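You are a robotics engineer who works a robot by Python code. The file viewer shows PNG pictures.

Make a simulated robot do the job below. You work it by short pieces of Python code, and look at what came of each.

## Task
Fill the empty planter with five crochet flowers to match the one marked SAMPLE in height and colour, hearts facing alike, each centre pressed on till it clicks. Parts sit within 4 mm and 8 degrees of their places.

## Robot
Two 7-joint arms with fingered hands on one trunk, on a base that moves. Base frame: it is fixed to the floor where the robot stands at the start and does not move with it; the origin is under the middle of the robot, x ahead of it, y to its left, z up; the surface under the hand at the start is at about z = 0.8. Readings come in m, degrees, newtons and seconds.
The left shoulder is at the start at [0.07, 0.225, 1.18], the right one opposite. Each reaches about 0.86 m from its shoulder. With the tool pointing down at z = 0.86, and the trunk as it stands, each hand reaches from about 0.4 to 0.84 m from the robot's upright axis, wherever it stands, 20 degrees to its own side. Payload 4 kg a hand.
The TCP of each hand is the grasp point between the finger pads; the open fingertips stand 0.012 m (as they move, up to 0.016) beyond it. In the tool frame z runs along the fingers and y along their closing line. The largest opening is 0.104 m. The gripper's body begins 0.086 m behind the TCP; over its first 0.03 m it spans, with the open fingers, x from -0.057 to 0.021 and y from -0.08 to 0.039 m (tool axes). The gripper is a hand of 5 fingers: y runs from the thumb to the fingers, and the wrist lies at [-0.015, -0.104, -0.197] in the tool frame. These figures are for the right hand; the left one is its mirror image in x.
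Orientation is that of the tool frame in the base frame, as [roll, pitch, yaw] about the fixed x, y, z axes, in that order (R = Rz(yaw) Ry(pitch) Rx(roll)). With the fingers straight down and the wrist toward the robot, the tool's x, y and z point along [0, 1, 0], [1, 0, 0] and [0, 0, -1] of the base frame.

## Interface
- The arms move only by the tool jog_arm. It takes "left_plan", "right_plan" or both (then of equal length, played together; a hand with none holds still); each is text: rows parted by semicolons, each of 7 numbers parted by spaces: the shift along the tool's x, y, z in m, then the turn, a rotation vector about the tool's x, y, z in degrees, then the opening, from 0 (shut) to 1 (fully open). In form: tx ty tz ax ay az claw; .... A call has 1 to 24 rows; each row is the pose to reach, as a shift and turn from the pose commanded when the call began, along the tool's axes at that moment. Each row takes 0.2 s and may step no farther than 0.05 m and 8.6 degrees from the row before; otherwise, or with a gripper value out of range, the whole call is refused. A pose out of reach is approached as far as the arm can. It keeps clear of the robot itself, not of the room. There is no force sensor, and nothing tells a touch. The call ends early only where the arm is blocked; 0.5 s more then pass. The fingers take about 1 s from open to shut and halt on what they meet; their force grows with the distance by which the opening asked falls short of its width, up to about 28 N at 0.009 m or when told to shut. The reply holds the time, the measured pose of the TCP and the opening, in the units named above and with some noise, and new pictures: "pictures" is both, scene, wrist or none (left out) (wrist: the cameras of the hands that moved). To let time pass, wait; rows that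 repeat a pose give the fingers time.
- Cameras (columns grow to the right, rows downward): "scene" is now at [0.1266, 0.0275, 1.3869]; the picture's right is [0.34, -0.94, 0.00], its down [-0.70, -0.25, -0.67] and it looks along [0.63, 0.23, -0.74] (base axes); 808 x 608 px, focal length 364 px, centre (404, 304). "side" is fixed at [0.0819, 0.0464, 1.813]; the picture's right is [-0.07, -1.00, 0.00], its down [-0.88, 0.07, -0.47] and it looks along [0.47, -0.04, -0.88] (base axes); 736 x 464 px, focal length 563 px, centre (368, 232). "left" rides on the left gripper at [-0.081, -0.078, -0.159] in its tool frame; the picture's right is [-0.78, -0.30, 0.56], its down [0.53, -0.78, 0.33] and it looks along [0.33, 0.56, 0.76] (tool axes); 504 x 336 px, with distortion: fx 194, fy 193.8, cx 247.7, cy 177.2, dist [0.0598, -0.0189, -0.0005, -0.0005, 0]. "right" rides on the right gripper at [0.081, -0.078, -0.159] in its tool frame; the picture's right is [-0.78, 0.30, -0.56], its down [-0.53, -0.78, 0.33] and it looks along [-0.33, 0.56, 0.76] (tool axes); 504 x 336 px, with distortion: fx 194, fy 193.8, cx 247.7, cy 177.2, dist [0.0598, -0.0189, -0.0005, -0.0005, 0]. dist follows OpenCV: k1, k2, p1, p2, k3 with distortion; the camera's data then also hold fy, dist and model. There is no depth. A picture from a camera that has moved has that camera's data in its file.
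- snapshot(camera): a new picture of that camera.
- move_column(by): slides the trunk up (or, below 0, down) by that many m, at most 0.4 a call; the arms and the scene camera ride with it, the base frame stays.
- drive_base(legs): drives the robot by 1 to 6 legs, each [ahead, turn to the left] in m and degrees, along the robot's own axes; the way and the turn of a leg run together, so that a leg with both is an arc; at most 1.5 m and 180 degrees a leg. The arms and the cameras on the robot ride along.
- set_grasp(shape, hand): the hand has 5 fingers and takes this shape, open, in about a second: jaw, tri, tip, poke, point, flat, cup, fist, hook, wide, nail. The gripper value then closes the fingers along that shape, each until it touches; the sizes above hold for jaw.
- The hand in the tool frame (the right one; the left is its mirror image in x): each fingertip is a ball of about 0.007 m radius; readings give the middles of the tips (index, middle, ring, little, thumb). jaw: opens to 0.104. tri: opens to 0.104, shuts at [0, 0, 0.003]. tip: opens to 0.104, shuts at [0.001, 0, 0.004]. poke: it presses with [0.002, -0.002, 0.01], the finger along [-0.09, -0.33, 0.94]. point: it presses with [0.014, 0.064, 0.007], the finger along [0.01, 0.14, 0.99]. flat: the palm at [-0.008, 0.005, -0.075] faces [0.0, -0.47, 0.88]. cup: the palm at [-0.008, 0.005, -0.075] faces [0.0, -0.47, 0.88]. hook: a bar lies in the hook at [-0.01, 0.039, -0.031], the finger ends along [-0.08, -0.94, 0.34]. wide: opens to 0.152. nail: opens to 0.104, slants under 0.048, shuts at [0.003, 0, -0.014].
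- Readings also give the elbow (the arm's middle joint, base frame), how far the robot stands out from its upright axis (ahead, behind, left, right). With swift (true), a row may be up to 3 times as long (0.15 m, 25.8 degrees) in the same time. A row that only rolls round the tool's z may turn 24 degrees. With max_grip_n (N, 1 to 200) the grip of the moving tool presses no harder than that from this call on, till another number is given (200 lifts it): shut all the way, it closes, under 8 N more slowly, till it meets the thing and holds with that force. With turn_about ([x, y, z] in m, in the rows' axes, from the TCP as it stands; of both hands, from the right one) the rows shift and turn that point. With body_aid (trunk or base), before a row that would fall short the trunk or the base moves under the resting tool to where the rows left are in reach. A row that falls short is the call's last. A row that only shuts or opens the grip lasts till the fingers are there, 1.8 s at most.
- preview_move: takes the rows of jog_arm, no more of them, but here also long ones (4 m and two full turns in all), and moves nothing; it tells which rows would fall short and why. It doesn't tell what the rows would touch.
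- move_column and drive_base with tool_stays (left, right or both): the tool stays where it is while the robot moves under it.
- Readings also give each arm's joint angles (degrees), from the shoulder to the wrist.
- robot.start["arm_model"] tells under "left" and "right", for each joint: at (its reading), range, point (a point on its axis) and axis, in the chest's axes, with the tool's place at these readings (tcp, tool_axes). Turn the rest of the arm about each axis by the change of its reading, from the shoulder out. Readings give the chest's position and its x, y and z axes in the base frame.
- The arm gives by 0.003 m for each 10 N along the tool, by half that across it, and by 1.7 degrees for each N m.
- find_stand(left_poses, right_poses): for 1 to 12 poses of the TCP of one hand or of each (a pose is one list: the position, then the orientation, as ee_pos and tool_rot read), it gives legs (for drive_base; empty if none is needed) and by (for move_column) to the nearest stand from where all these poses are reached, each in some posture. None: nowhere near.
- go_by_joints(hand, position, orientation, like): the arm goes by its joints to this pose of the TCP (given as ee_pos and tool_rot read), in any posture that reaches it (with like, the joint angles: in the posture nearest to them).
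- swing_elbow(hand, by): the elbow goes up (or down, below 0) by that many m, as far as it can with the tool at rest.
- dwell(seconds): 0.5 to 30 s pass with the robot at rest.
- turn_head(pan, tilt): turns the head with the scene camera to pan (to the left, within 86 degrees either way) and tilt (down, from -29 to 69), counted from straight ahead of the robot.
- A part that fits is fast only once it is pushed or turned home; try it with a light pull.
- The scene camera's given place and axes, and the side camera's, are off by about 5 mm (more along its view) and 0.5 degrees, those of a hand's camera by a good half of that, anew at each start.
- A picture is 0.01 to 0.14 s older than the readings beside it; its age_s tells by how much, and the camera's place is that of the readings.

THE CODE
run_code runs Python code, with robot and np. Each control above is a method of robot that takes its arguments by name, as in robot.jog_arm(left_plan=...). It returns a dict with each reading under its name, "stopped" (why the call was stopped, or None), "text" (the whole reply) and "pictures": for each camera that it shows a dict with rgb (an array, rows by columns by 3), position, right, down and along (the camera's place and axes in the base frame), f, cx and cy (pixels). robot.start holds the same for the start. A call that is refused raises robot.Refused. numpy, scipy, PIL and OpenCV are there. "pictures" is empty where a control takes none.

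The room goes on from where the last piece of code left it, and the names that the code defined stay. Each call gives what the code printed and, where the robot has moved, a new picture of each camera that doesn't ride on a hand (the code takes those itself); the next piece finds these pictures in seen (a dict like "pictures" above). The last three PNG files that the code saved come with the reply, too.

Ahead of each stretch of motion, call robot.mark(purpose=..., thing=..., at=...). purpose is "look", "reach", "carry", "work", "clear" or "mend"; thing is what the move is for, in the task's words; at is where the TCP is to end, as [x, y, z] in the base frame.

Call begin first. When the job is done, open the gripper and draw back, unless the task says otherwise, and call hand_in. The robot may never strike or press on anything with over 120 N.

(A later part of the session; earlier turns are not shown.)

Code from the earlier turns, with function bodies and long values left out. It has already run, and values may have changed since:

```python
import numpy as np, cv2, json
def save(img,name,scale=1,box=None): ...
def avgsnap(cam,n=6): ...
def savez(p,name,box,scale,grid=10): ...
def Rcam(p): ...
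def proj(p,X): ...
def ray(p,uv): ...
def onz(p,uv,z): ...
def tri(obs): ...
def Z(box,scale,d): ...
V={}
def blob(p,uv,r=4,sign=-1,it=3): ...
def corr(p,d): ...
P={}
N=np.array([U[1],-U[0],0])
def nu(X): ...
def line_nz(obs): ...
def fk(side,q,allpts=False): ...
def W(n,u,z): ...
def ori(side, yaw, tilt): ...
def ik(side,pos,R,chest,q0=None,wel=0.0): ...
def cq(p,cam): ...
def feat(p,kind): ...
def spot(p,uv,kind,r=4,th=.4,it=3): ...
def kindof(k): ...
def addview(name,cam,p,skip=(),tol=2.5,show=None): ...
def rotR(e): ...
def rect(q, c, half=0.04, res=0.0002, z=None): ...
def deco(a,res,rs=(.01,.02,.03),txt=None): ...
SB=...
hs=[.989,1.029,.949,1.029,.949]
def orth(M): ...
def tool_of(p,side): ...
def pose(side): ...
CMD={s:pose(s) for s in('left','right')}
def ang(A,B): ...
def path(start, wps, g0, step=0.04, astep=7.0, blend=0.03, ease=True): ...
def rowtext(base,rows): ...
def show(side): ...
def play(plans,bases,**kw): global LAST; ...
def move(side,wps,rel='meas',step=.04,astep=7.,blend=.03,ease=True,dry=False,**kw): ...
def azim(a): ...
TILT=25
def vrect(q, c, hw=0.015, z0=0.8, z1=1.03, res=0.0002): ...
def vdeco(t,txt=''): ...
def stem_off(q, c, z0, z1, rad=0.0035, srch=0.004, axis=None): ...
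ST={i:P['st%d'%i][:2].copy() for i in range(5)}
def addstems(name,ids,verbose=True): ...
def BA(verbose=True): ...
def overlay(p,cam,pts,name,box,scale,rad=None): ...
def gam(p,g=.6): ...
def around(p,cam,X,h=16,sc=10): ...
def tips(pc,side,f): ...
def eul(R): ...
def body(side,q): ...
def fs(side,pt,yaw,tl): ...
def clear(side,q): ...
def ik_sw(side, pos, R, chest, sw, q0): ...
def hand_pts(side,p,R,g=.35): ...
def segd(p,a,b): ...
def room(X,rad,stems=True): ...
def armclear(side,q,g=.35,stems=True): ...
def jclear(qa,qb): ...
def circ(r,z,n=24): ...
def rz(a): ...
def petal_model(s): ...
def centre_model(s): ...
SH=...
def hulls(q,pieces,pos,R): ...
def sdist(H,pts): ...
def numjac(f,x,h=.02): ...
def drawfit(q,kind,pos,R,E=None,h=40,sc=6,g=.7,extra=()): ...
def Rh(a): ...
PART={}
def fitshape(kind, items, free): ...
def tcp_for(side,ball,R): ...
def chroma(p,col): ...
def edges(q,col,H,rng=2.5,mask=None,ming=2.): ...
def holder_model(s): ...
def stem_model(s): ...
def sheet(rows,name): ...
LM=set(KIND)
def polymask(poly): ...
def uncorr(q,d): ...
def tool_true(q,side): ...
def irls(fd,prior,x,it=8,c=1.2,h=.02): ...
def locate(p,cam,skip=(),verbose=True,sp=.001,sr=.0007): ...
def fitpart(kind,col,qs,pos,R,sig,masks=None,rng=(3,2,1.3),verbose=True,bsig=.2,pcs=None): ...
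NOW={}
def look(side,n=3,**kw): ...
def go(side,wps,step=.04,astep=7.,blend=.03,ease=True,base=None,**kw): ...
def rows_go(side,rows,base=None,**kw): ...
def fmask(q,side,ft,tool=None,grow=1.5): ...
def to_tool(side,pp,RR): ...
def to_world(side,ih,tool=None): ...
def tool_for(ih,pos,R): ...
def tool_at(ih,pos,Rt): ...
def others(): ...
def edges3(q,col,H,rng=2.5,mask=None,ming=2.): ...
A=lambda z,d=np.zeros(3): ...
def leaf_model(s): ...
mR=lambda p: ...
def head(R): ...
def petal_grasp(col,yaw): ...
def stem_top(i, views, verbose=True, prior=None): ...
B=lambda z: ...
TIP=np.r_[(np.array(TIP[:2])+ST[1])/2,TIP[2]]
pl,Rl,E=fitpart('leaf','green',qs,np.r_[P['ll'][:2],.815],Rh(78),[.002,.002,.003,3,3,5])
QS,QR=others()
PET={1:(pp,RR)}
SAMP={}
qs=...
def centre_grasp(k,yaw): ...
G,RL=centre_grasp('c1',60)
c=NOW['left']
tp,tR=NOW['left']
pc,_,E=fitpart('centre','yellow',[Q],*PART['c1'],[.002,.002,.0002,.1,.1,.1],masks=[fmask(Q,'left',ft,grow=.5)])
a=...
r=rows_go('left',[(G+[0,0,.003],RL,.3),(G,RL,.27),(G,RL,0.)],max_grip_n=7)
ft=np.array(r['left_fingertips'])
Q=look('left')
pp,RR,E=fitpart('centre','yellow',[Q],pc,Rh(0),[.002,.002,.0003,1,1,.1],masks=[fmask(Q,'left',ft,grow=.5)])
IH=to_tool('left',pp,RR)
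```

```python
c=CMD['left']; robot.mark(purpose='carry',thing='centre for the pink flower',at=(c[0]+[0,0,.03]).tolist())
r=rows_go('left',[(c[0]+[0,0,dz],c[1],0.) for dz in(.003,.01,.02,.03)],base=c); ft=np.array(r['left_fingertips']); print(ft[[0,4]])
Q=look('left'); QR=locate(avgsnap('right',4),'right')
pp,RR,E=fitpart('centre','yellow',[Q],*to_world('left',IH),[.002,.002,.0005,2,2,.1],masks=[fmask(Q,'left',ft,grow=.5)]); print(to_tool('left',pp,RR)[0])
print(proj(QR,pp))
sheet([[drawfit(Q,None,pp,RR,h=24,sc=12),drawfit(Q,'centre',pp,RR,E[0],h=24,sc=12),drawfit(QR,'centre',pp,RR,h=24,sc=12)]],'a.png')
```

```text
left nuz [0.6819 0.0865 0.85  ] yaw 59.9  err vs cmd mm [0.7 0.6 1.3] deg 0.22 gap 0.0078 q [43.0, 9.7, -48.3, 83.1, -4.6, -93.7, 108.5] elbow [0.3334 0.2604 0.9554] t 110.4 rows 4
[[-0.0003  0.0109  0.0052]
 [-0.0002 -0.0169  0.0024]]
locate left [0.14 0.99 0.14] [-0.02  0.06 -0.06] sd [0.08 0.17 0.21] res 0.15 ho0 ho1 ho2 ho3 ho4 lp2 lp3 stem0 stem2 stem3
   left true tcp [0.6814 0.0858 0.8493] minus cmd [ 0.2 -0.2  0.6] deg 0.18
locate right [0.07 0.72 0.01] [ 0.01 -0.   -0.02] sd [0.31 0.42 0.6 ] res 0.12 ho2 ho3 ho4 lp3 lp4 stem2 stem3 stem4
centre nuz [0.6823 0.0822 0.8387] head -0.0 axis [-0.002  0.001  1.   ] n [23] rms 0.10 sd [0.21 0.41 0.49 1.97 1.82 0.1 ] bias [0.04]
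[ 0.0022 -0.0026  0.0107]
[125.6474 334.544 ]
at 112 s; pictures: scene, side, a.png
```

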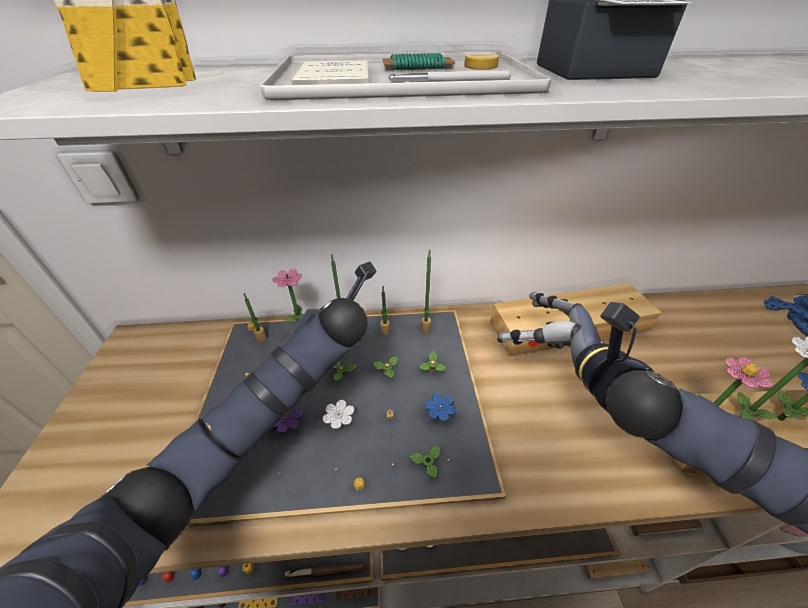

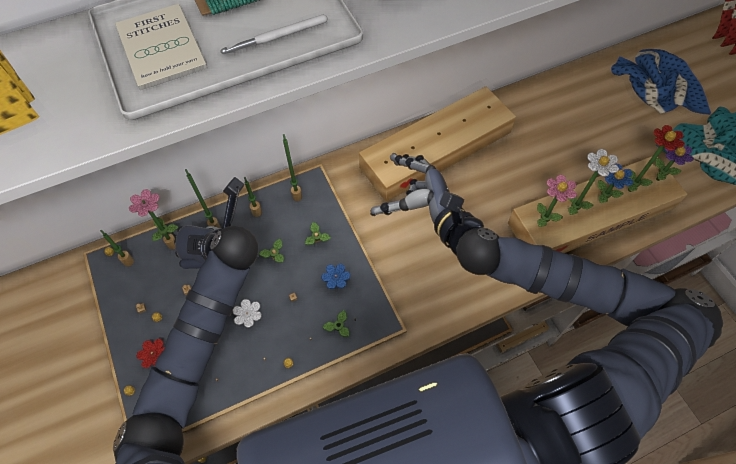

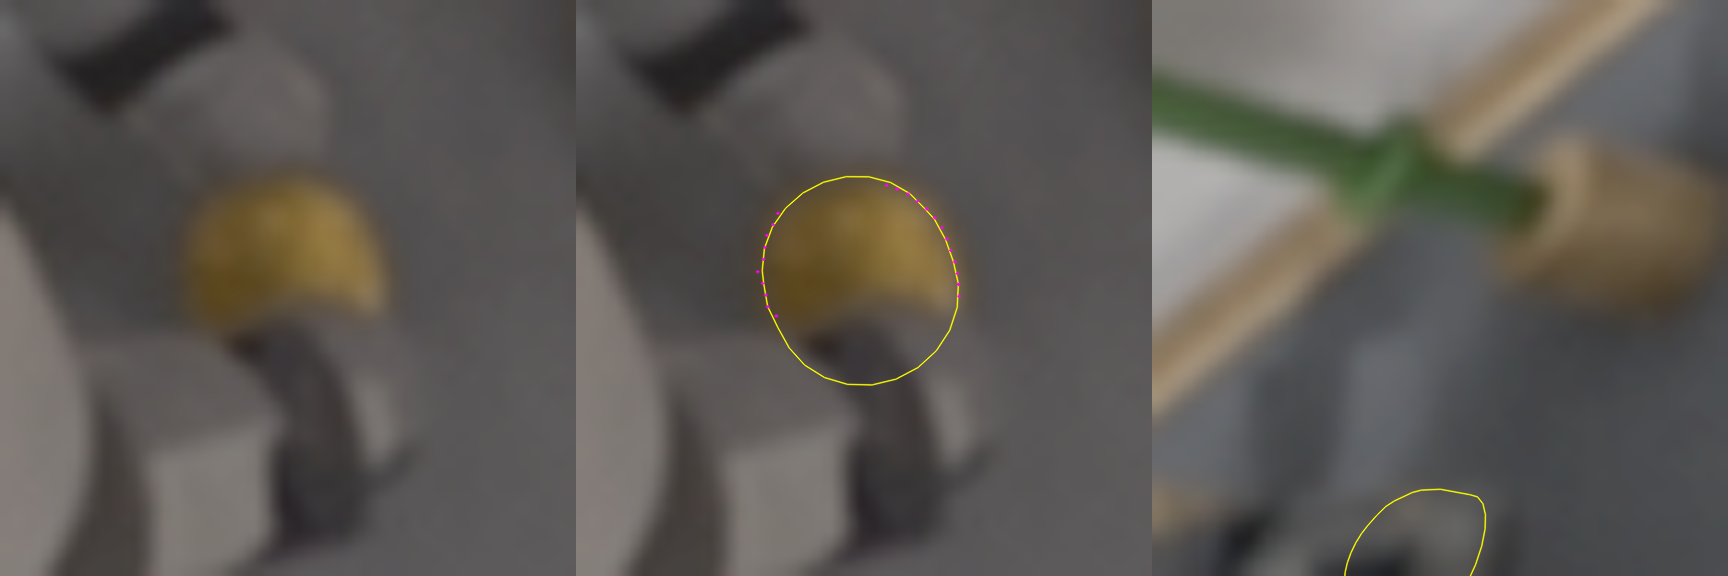

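```python
IH=to_tool('left',pp,RR); Rt=ori('left',-10,TILT); TIP=np.r_[PET[1][0][:2],.9795]
T=tool_at(IH,TIP+[0,0,.007],Rt); c=NOW['left']
robot.mark(purpose='carry',thing='centre onto the pink flower',at=T[0].tolist())
wps=[(W(.64,.125,.94),ori('left',35,TILT),0.),(T[0]-N*.07+[0,0,.006],ori('left',0,TILT),0.),(T[0],Rt,0.)]
move('left',wps,dry=True)
r=go('left',wps,step=.03,blend=.04); ft=np.array(r['left_fingertips']); print(ft[[0,4]])
Q=look('left'); QS,QR=others(); QD=locate(avgsnap('side',4),'side')
pp,RR=to_world('left',IH)
sheet([[drawfit(Q,None,pp,RR,h=24,sc=12),drawfit(QS,None,pp,RR,h=16,sc=18),drawfit(QR,None,pp,RR,h=24,sc=12)],[drawfit(Q,'centre',pp,RR,h=24,sc=12),drawfit(QS,'centre',pp,RR,h=16,sc=18),drawfit(QR,'centre',pp,RR,h=24,sc=12)]],'a.png')
```

```text
12 every row is in reach
left fingertips at the last pose, as now bent (base frame): [[0.636, 0.412, 0.993], [0.615, 0.442, 1.043], [0.61, 0.46, 1.042], [0.607, 0.473, 1.042], [0.61, 0.409, 0.994]]
left nuz [0.7328 0.1669 0.9992] yaw -9.8  err vs cmd mm [0.4 1.9 2.1] deg 0.29 gap 0.0066 q [61.5, 27.9, -34.8, 69.3, 62.7, -72.4, 19.3] elbow [0.3689 0.3616 1.0541] t 115.6 rows 13
[[-0.0027  0.0097  0.005 ]
 [-0.0011 -0.0136  0.003 ]]
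locate left [0.88 0.93 0.7 ] [-0.04  0.03 -0.03] sd [0.21 0.28 0.32] res 0.16 ho0 ho1 ho2 ho3 ho4 lp2 lp3 lp4 stem0 stem2 stem3 stem4
   left true tcp [0.7318 0.1664 0.9978] minus cmd [-0.6  1.3  0.7] deg 0.31
locate scene [0.07 0.44 0.52] [0.   0.01 0.03] sd [0.4  0.43 0.37] res 0.21 blue c2 c3 c4 ho0 ho1 ho2 ho3 ho4 lp2 lp3 lp4 purple red stem0 stem2 stem3 stem4 white
locate right [0.   0.63 0.04] [ 0.01 -0.   -0.02] sd [0.3  0.41 0.59] res 0.16 ho1 ho2 ho3 ho4 lp3 lp4 stem2 stem3 stem4
locate side [-0.06  0.01  0.28] [-0. -0. -0.] sd [0.57 0.6  0.55] res 0.18 blue c2 c3 c4 ho0 ho1 ho2 ho3 ho4 lp2 lp3 lp4 purple red stem0 stem2 stem3 stem4 white
at 122 s; pictures: scene, side, a.png
```

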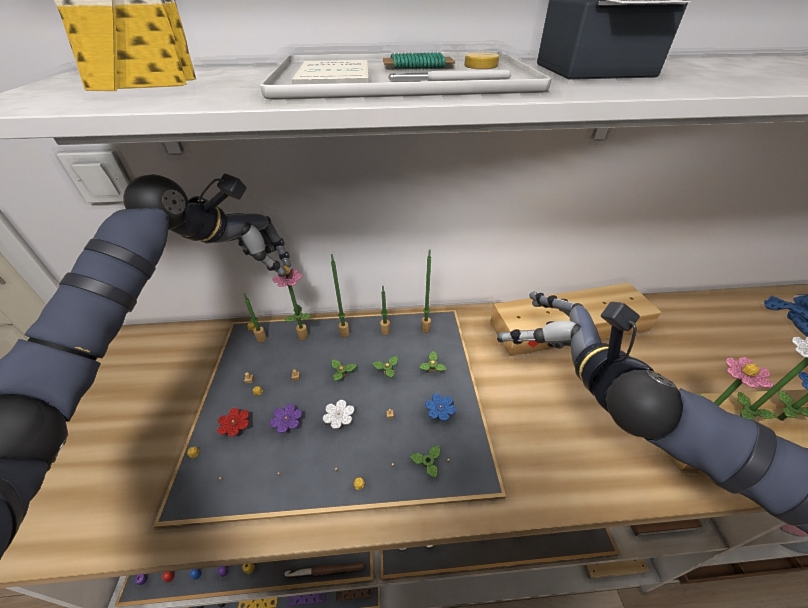

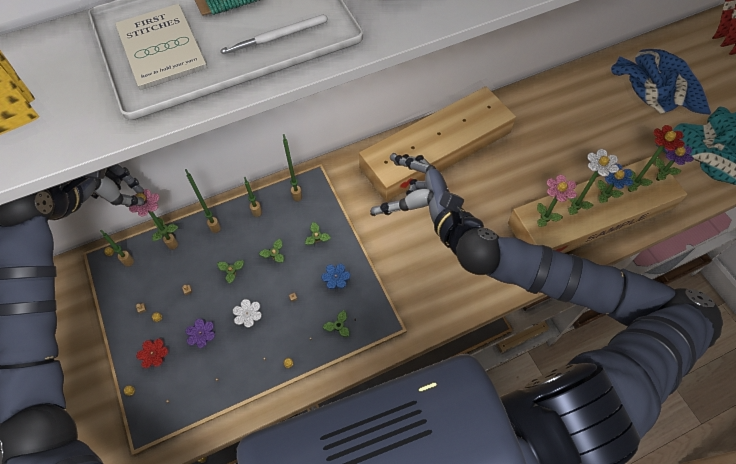

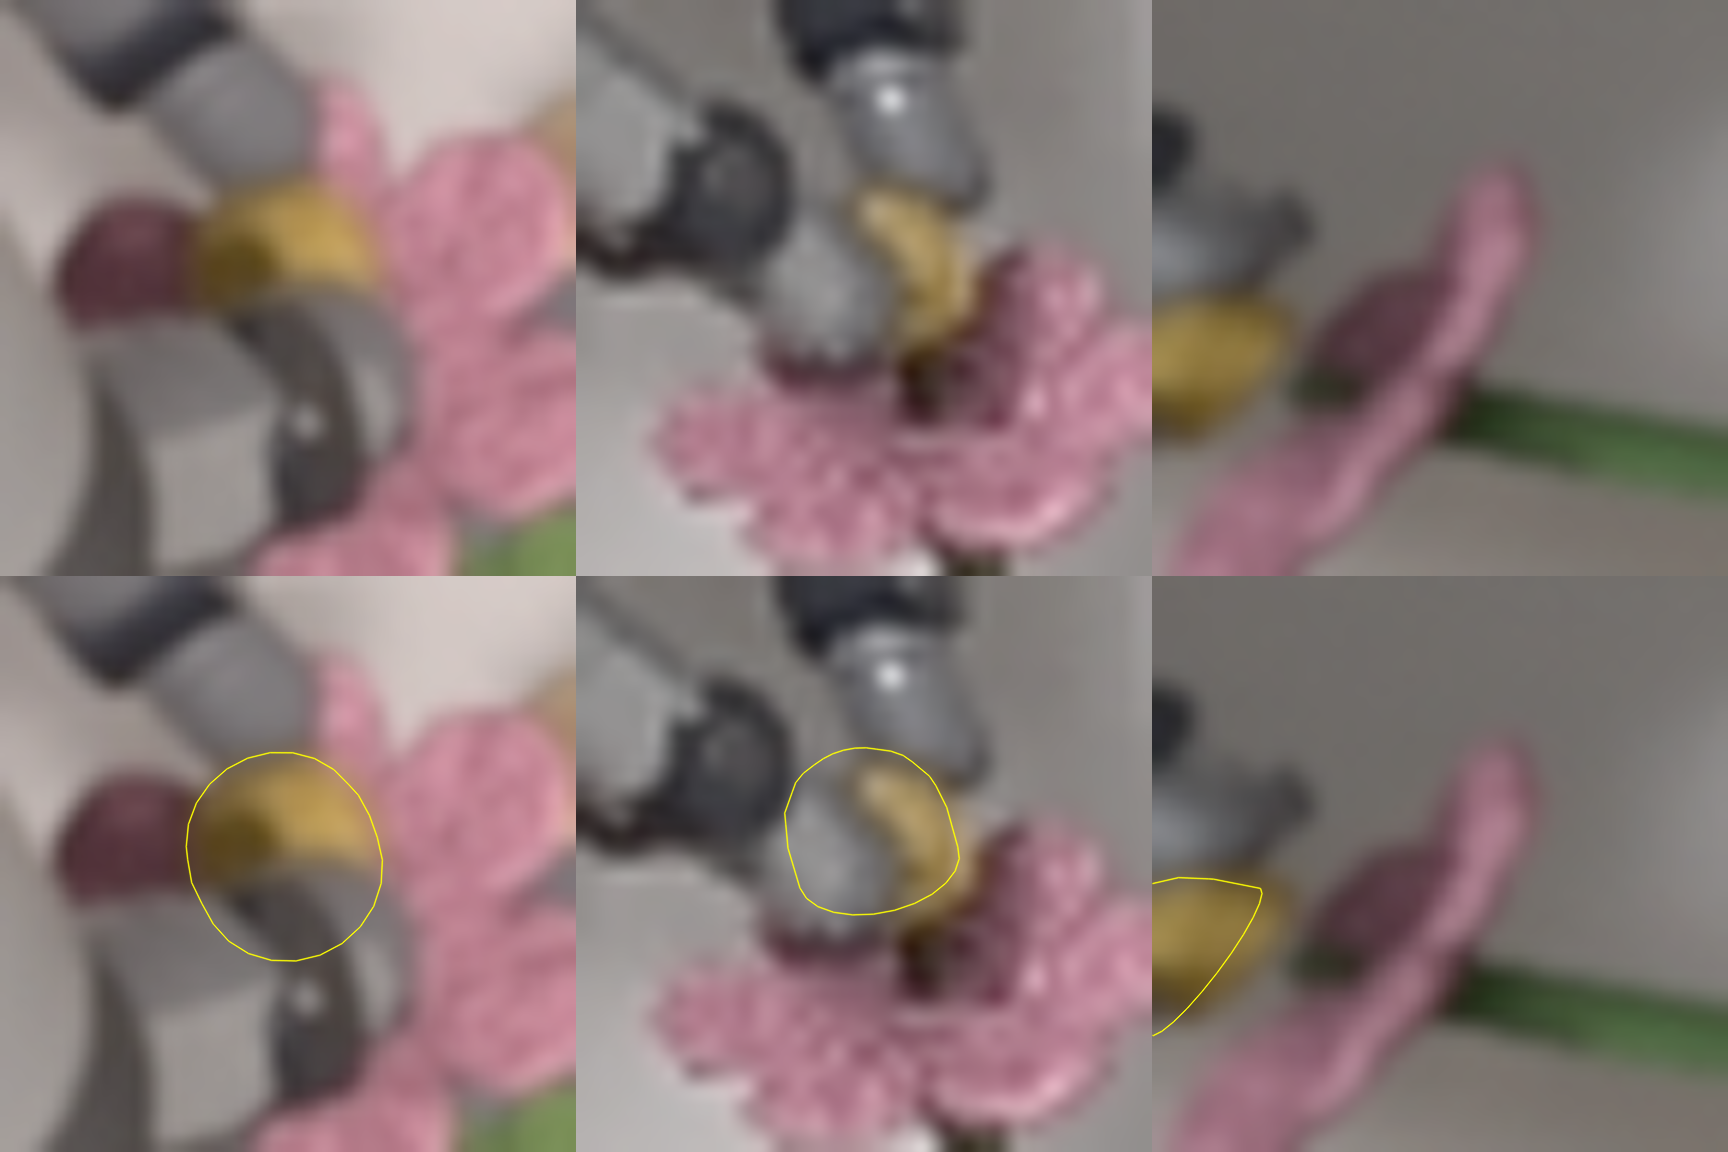

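```python
def zoomed(q,pos,h,sc):
    c=proj(q,pos).round().astype(int); c=np.clip(c,h,[q['rgb'].shape[1]-h,q['rgb'].shape[0]-h]); o=c-h
    return lambda pts:(pts-o+.5)*sc-.5
zq,zs,zr=zoomed(Q,pp,24,12),zoomed(QS,pp,16,18),zoomed(QR,pp,24,12)
mQ=lambda p:(zq(p)[:,1]>285)|((zq(p)[:,1]<205)&(zq(p)[:,0]<300))
mS=lambda p:(zs(p)[:,0]<320)|(zs(p)[:,1]<215)
mR=lambda p:(zr(p)[:,0]<10)|((zr(p)[:,1]<310)&(zr(p)[:,0]<120))
p2,R2_,E=fitpart('centre','yellow',[Q,QS,QR],pp+W(0,-.0005,-.002),Rh(0),[.002,.002,.002,5,5,.1],masks=[mQ,mS,mR],rng=(2.4,1.5,1.2),bsig=.15); print(to_tool('left',p2,R2_)[0])
TIP=stem_top(1,[(QS,.935,.947),(QR,.945,.957),(QS,.91,.925)],prior=TIP); print('off',nu(p2-TIP))
pe,Re,_=fitpart('petal','pink',[Q,QS,QR],*PET[1],[.001,.001,.001,3,3,4],masks=[lambda p:p[:,0]<262,lambda p:zs(p)[:,1]<390,None]); print('off petal',nu(p2-pe))
ax=[np.array([np.r_[ST[1],.82],TIP]),np.array([p2,p2-R2_[:,2]*.006])]
sheet([[drawfit(Q,'centre',p2,R2_,E[0],h=24,sc=12,extra=ax),drawfit(QS,'centre',p2,R2_,E[1],h=16,sc=18,extra=ax),drawfit(QR,'centre',p2,R2_,E[2],h=24,sc=12,extra=ax)]],'a.png')
```

```text
centre nuz [0.73   0.1637 0.9842] head 0.0 axis [-0.003  0.057  0.998] n [19, 10, 14] rms 0.23 sd [0.38 0.24 0.38 2.68 2.77 0.1 ] bias [ 0.05 -0.03  0.02]
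[ 0.003  -0.0014  0.0136]
stem 1 tip [0.7297 0.1627 0.9795] lean mm [-0.08 -0.53] sd [0.73 0.48] [(np.float64(0.35), np.float64(7.4)), (np.float64(0.21), np.float64(7.3)), (np.float64(0.33), np.float64(7.6))]
off [0.0003 0.0009 0.0047]
petal nuz [0.7295 0.1634 0.9709] head 39.5 axis [-0.009  0.011  1.   ] n [60, 36, 47] rms 0.33 sd [0.16 0.15 0.16 0.61 0.53 0.41] bias [-0.03 -0.02 -0.1 ]
off petal [0.0005 0.0002 0.0133]
at 122 s; pictures: a.png
```

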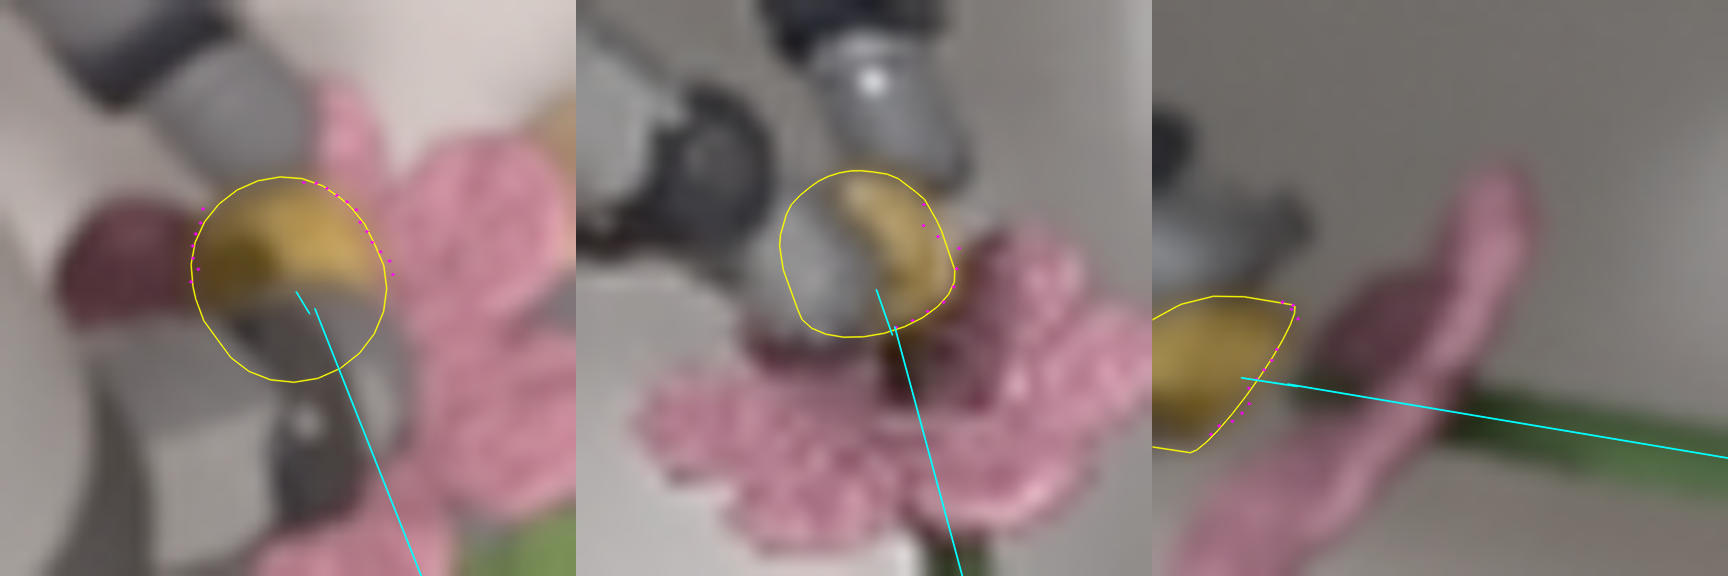

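```python
IH=to_tool('left',p2,R2_); Rt=NOW['left'][1]; TIP=np.r_[(TIP[:2]+pe[:2])/2,.9795]
robot.mark(purpose='carry',thing='centre onto the pink flower',at=B(.976)[0].tolist())
r=rows_go('left',[(*B(z),0.) for z in(.9825,.980,.978,.976)]); ft=np.array(r['left_fingertips']); print(ft[[0,4]])
q_=[avgsnap(c,3) for c in('left','scene','right')]
Q=locate(q_[0],'left'); NOW['left']=tool_true(Q,'left'); print(nu(NOW['left'][0]),nu(NOW['left'][0]-CMD['left'][0]))
QS=corr(cq(q_[1],'scene'),QS['d']); QR=corr(cq(q_[2],'right'),QR['d'])
pp,RR=to_world('left',IH)
sheet([[drawfit(Q,None,pp,RR,h=24,sc=12),drawfit(QS,None,pp,RR,h=16,sc=18),drawfit(QR,None,pp,RR,h=24,sc=12)],[drawfit(Q,'centre',pp,RR,h=24,sc=12),drawfit(QS,'centre',pp,RR,h=16,sc=18),drawfit(QR,'centre',pp,RR,h=24,sc=12)]],'a.png')
```

```text
left nuz [0.7315 0.1662 0.9901] yaw -9.7  err vs cmd mm [0.1 0.4 0.5] deg 0.09 gap 0.0069 q [60.5, 28.0, -34.9, 69.7, 62.3, -71.6, 19.3] elbow [0.3662 0.3646 1.0525] t 123.3 rows 4
[[-0.0009  0.0102  0.0049]
 [-0.0011 -0.0136  0.003 ]]
locate left [-0.09  0.6   1.05] [-0.01  0.01  0.01] sd [0.21 0.27 0.31] res 0.17 ho0 ho1 ho2 ho3 ho4 lp2 lp3 lp4 stem0 stem2 stem3 stem4
[0.7317 0.1665 0.989 ] [ 0.0003  0.0006 -0.0006]
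at 125 s; pictures: scene, side, a.png
```

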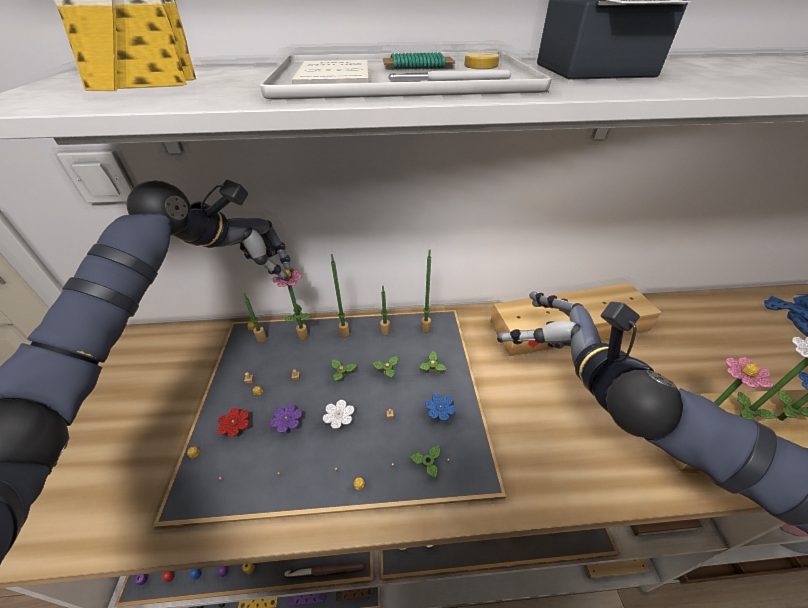

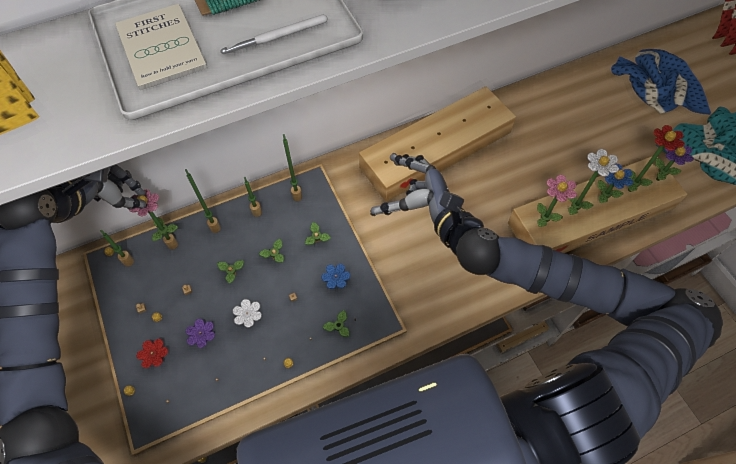

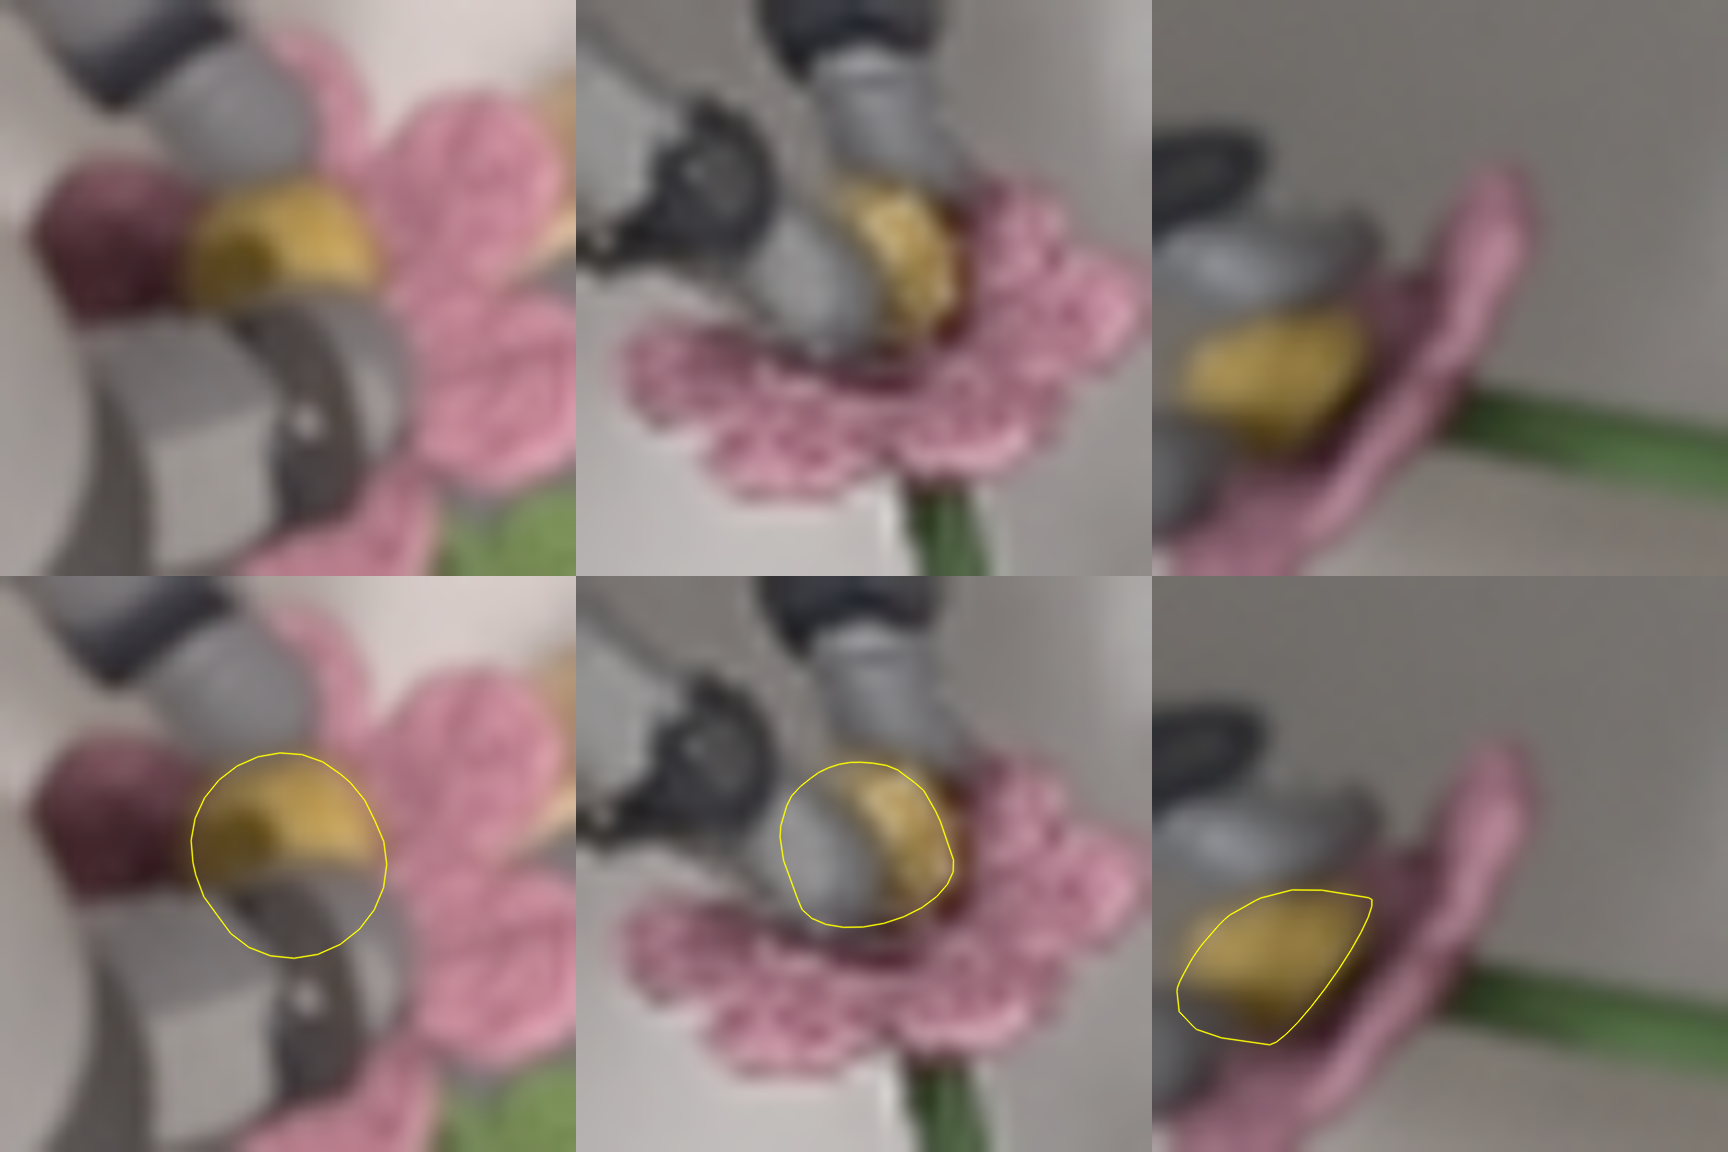

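```python
c=CMD['left']; z0=.976
robot.mark(purpose='work',thing='press the centre onto the pink flower',at=(c[0]+[0,0,-.008]).tolist())
r=rows_go('left',[(c[0]+[0,0,-d],c[1],0.) for d in(.002,.004,.006,.008)],base=c,max_grip_n=14); ft=np.array(r['left_fingertips']); print(ft[[0,4]])
def quick():
    global Q,QS,QR
    q_=[avgsnap(c,3) for c in('left','scene','right')]
    Q=locate(q_[0],'left'); NOW['left']=tool_true(Q,'left'); print('true',nu(NOW['left'][0]),'minus cmd',(nu(NOW['left'][0]-CMD['left'][0])*1000).round(1),'deg %.2f'%ang(NOW['left'][1],CMD['left'][1]))
    QS=locate(q_[1],'scene',verbose=False); QR=locate(q_[2],'right',verbose=False)
quick()
pp=np.r_[TIP[:2],.973]; RR=Rh(0)
def six(pp,RR,kind='centre',name='a.png'): sheet([[drawfit(Q,None,pp,RR,h=24,sc=12),drawfit(QS,None,pp,RR,h=16,sc=18),drawfit(QR,None,pp,RR,h=24,sc=12)],[drawfit(Q,kind,pp,RR,h=24,sc=12),drawfit(QS,kind,pp,RR,h=16,sc=18),drawfit(QR,kind,pp,RR,h=24,sc=12)]],name)
six(pp,RR)
```

```text
left nuz [0.7307 0.1665 0.9876] yaw -9.7  err vs cmd mm [-0.7  0.7  6. ] deg 0.28 gap 0.0051 q [60.1, 27.9, -34.8, 69.4, 62.3, -70.9, 18.9] elbow [0.3666 0.3668 1.0506] t 125.9 rows 4
[[-0.0004  0.0092  0.0046]
 [-0.0008 -0.0147  0.0029]]
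locate left [ 0.15 -0.43  2.32] [-0.03  0.03 -0.02] sd [0.2  0.27 0.3 ] res 0.17 ho0 ho1 ho2 ho3 ho4 lp2 lp3 lp4 stem0 stem2 stem3 stem4
true [0.7321 0.1659 0.9858] minus cmd [0.7 0.1 4.2] deg 0.26
at 127 s; pictures: scene, side, a.png
```

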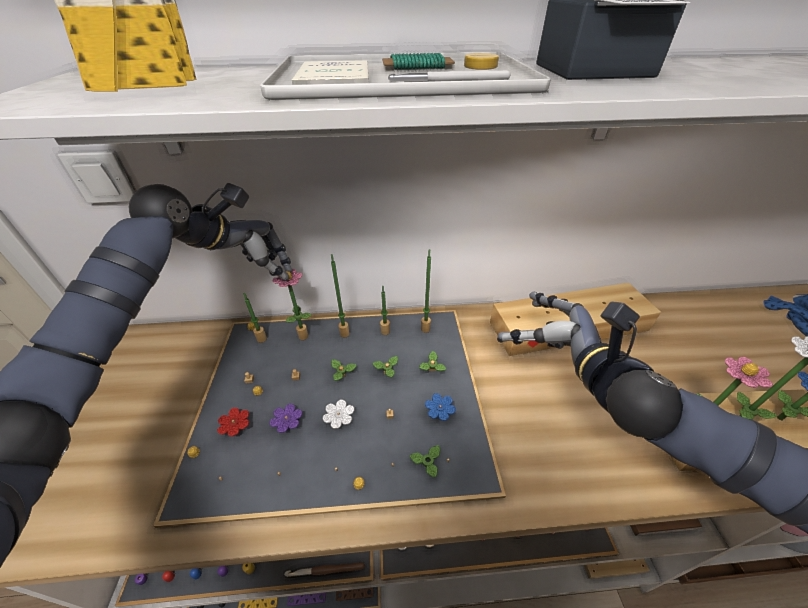

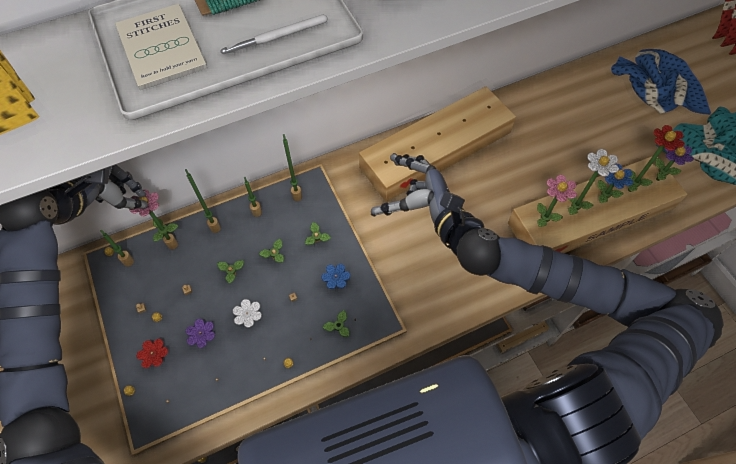

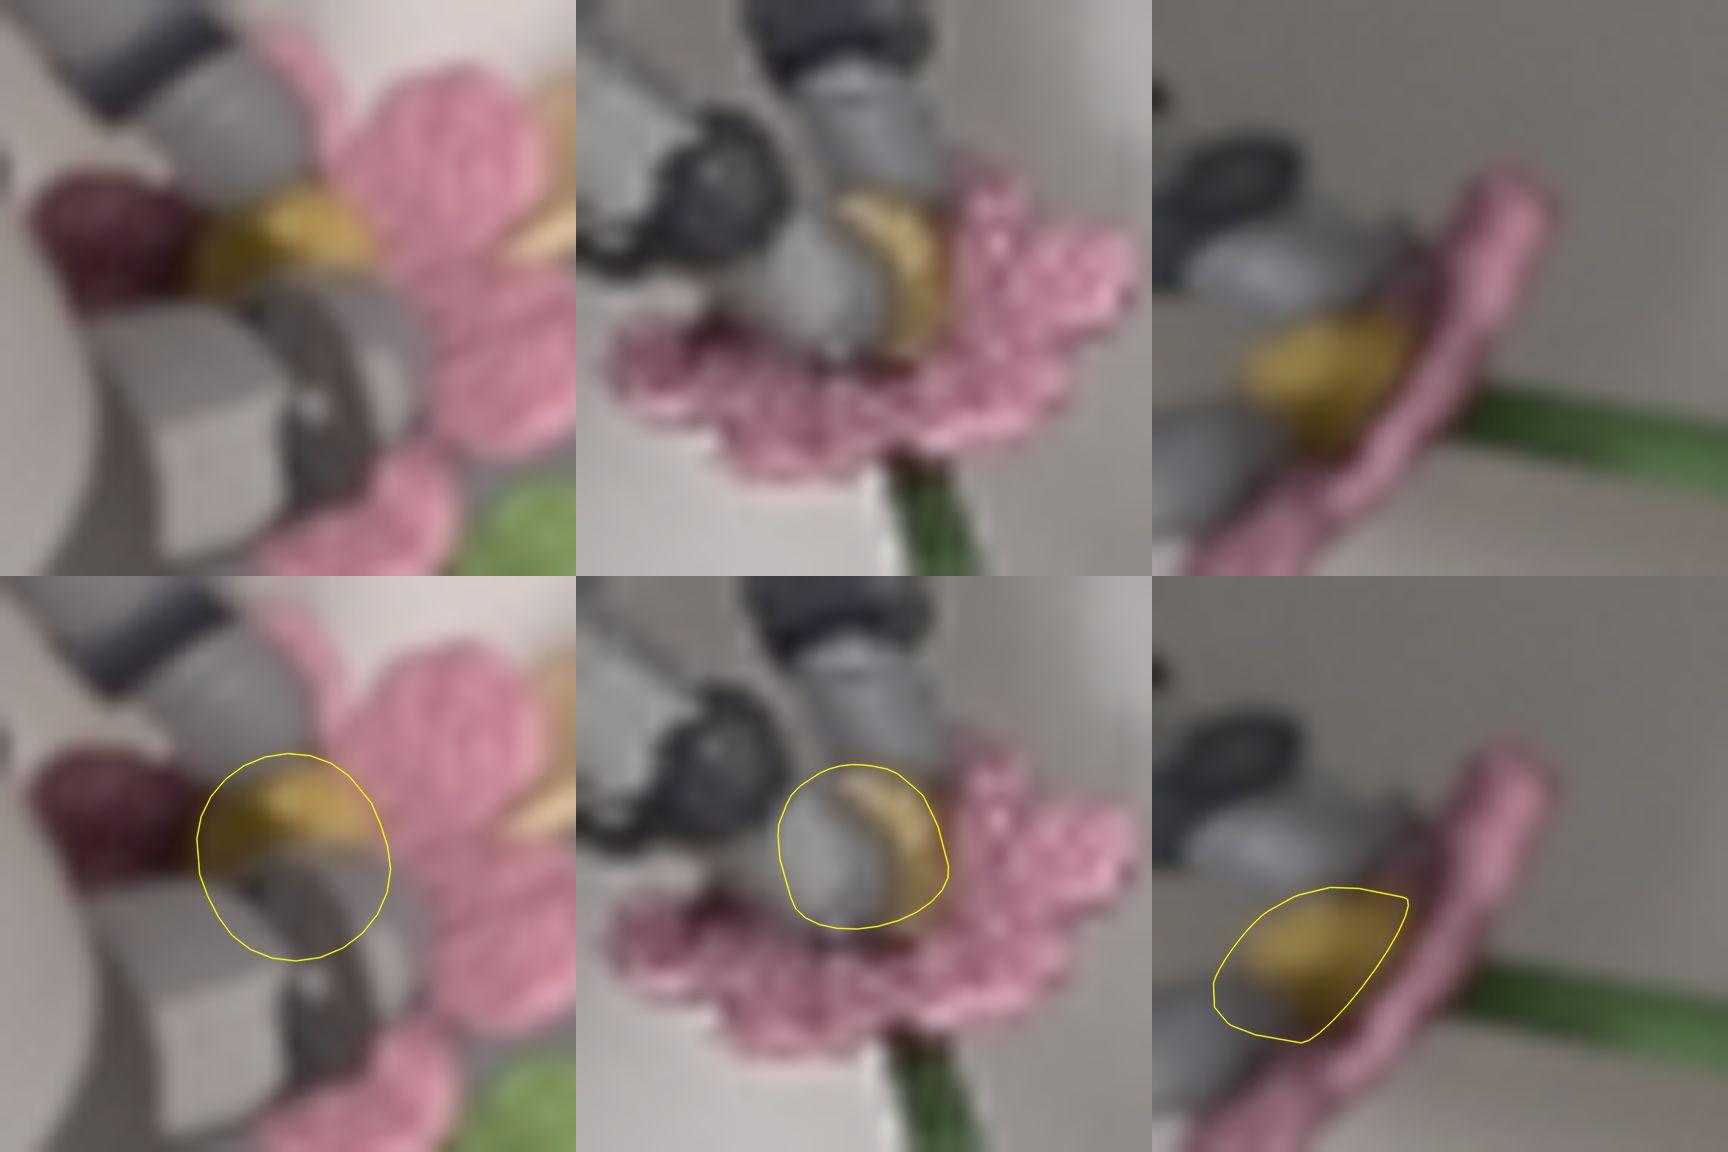

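```python
c=CMD['left']
robot.mark(purpose='work',thing='light pull on the centre of the pink flower',at=(c[0]+[0,0,.010]).tolist())
r=rows_go('left',[(c[0]+[0,0,d],c[1],0.) for d in(.004,.007,.010)],base=c,max_grip_n=7); ft=np.array(r['left_fingertips']); print(ft[[0,4]])
quick()
pe2,Re2,_=fitpart('petal','pink',[Q,QS,QR],pe+[0,0,.002],Re,[.001,.001,.004,3,3,4],masks=[lambda p:p[:,0]<262,lambda p:zs(p)[:,1]<390,None],rng=(5,3,2,1.3))
six(pp,RR)
sheet([[vdeco(vrect(q,np.r_[ST[1],0],.04,.82,1.0,.00022)) for q in(QS,QR)]],'b.png')
```

```text
left nuz [0.7321 0.1664 0.9921] yaw -9.8  err vs cmd mm [0.7 0.6 0.5] deg 0.04 gap 0.005 q [60.7, 27.9, -34.7, 69.5, 62.3, -71.8, 19.2] elbow [0.3662 0.3624 1.0521] t 128.1 rows 3
[[-0.0023  0.0025  0.0036]
 [ 0.0006 -0.0094  0.0022]]
locate left [ 0.2  -0.13  1.1 ] [-0.02  0.02 -0.  ] sd [0.21 0.27 0.31] res 0.16 ho0 ho1 ho2 ho3 ho4 lp2 lp3 lp4 stem0 stem2 stem3 stem4
true [0.7317 0.1664 0.9916] minus cmd [0.3 0.5 0. ] deg 0.07
petal nuz [0.729  0.1661 0.9706] head 38.1 axis [-0.006  0.018  1.   ] n [55, 37, 40] rms 0.27 sd [0.18 0.16 0.18 0.57 0.56 0.43] bias [-0.05 -0.13 -0.09]
at 129 s; pictures: scene, side, a.png, b.png
```

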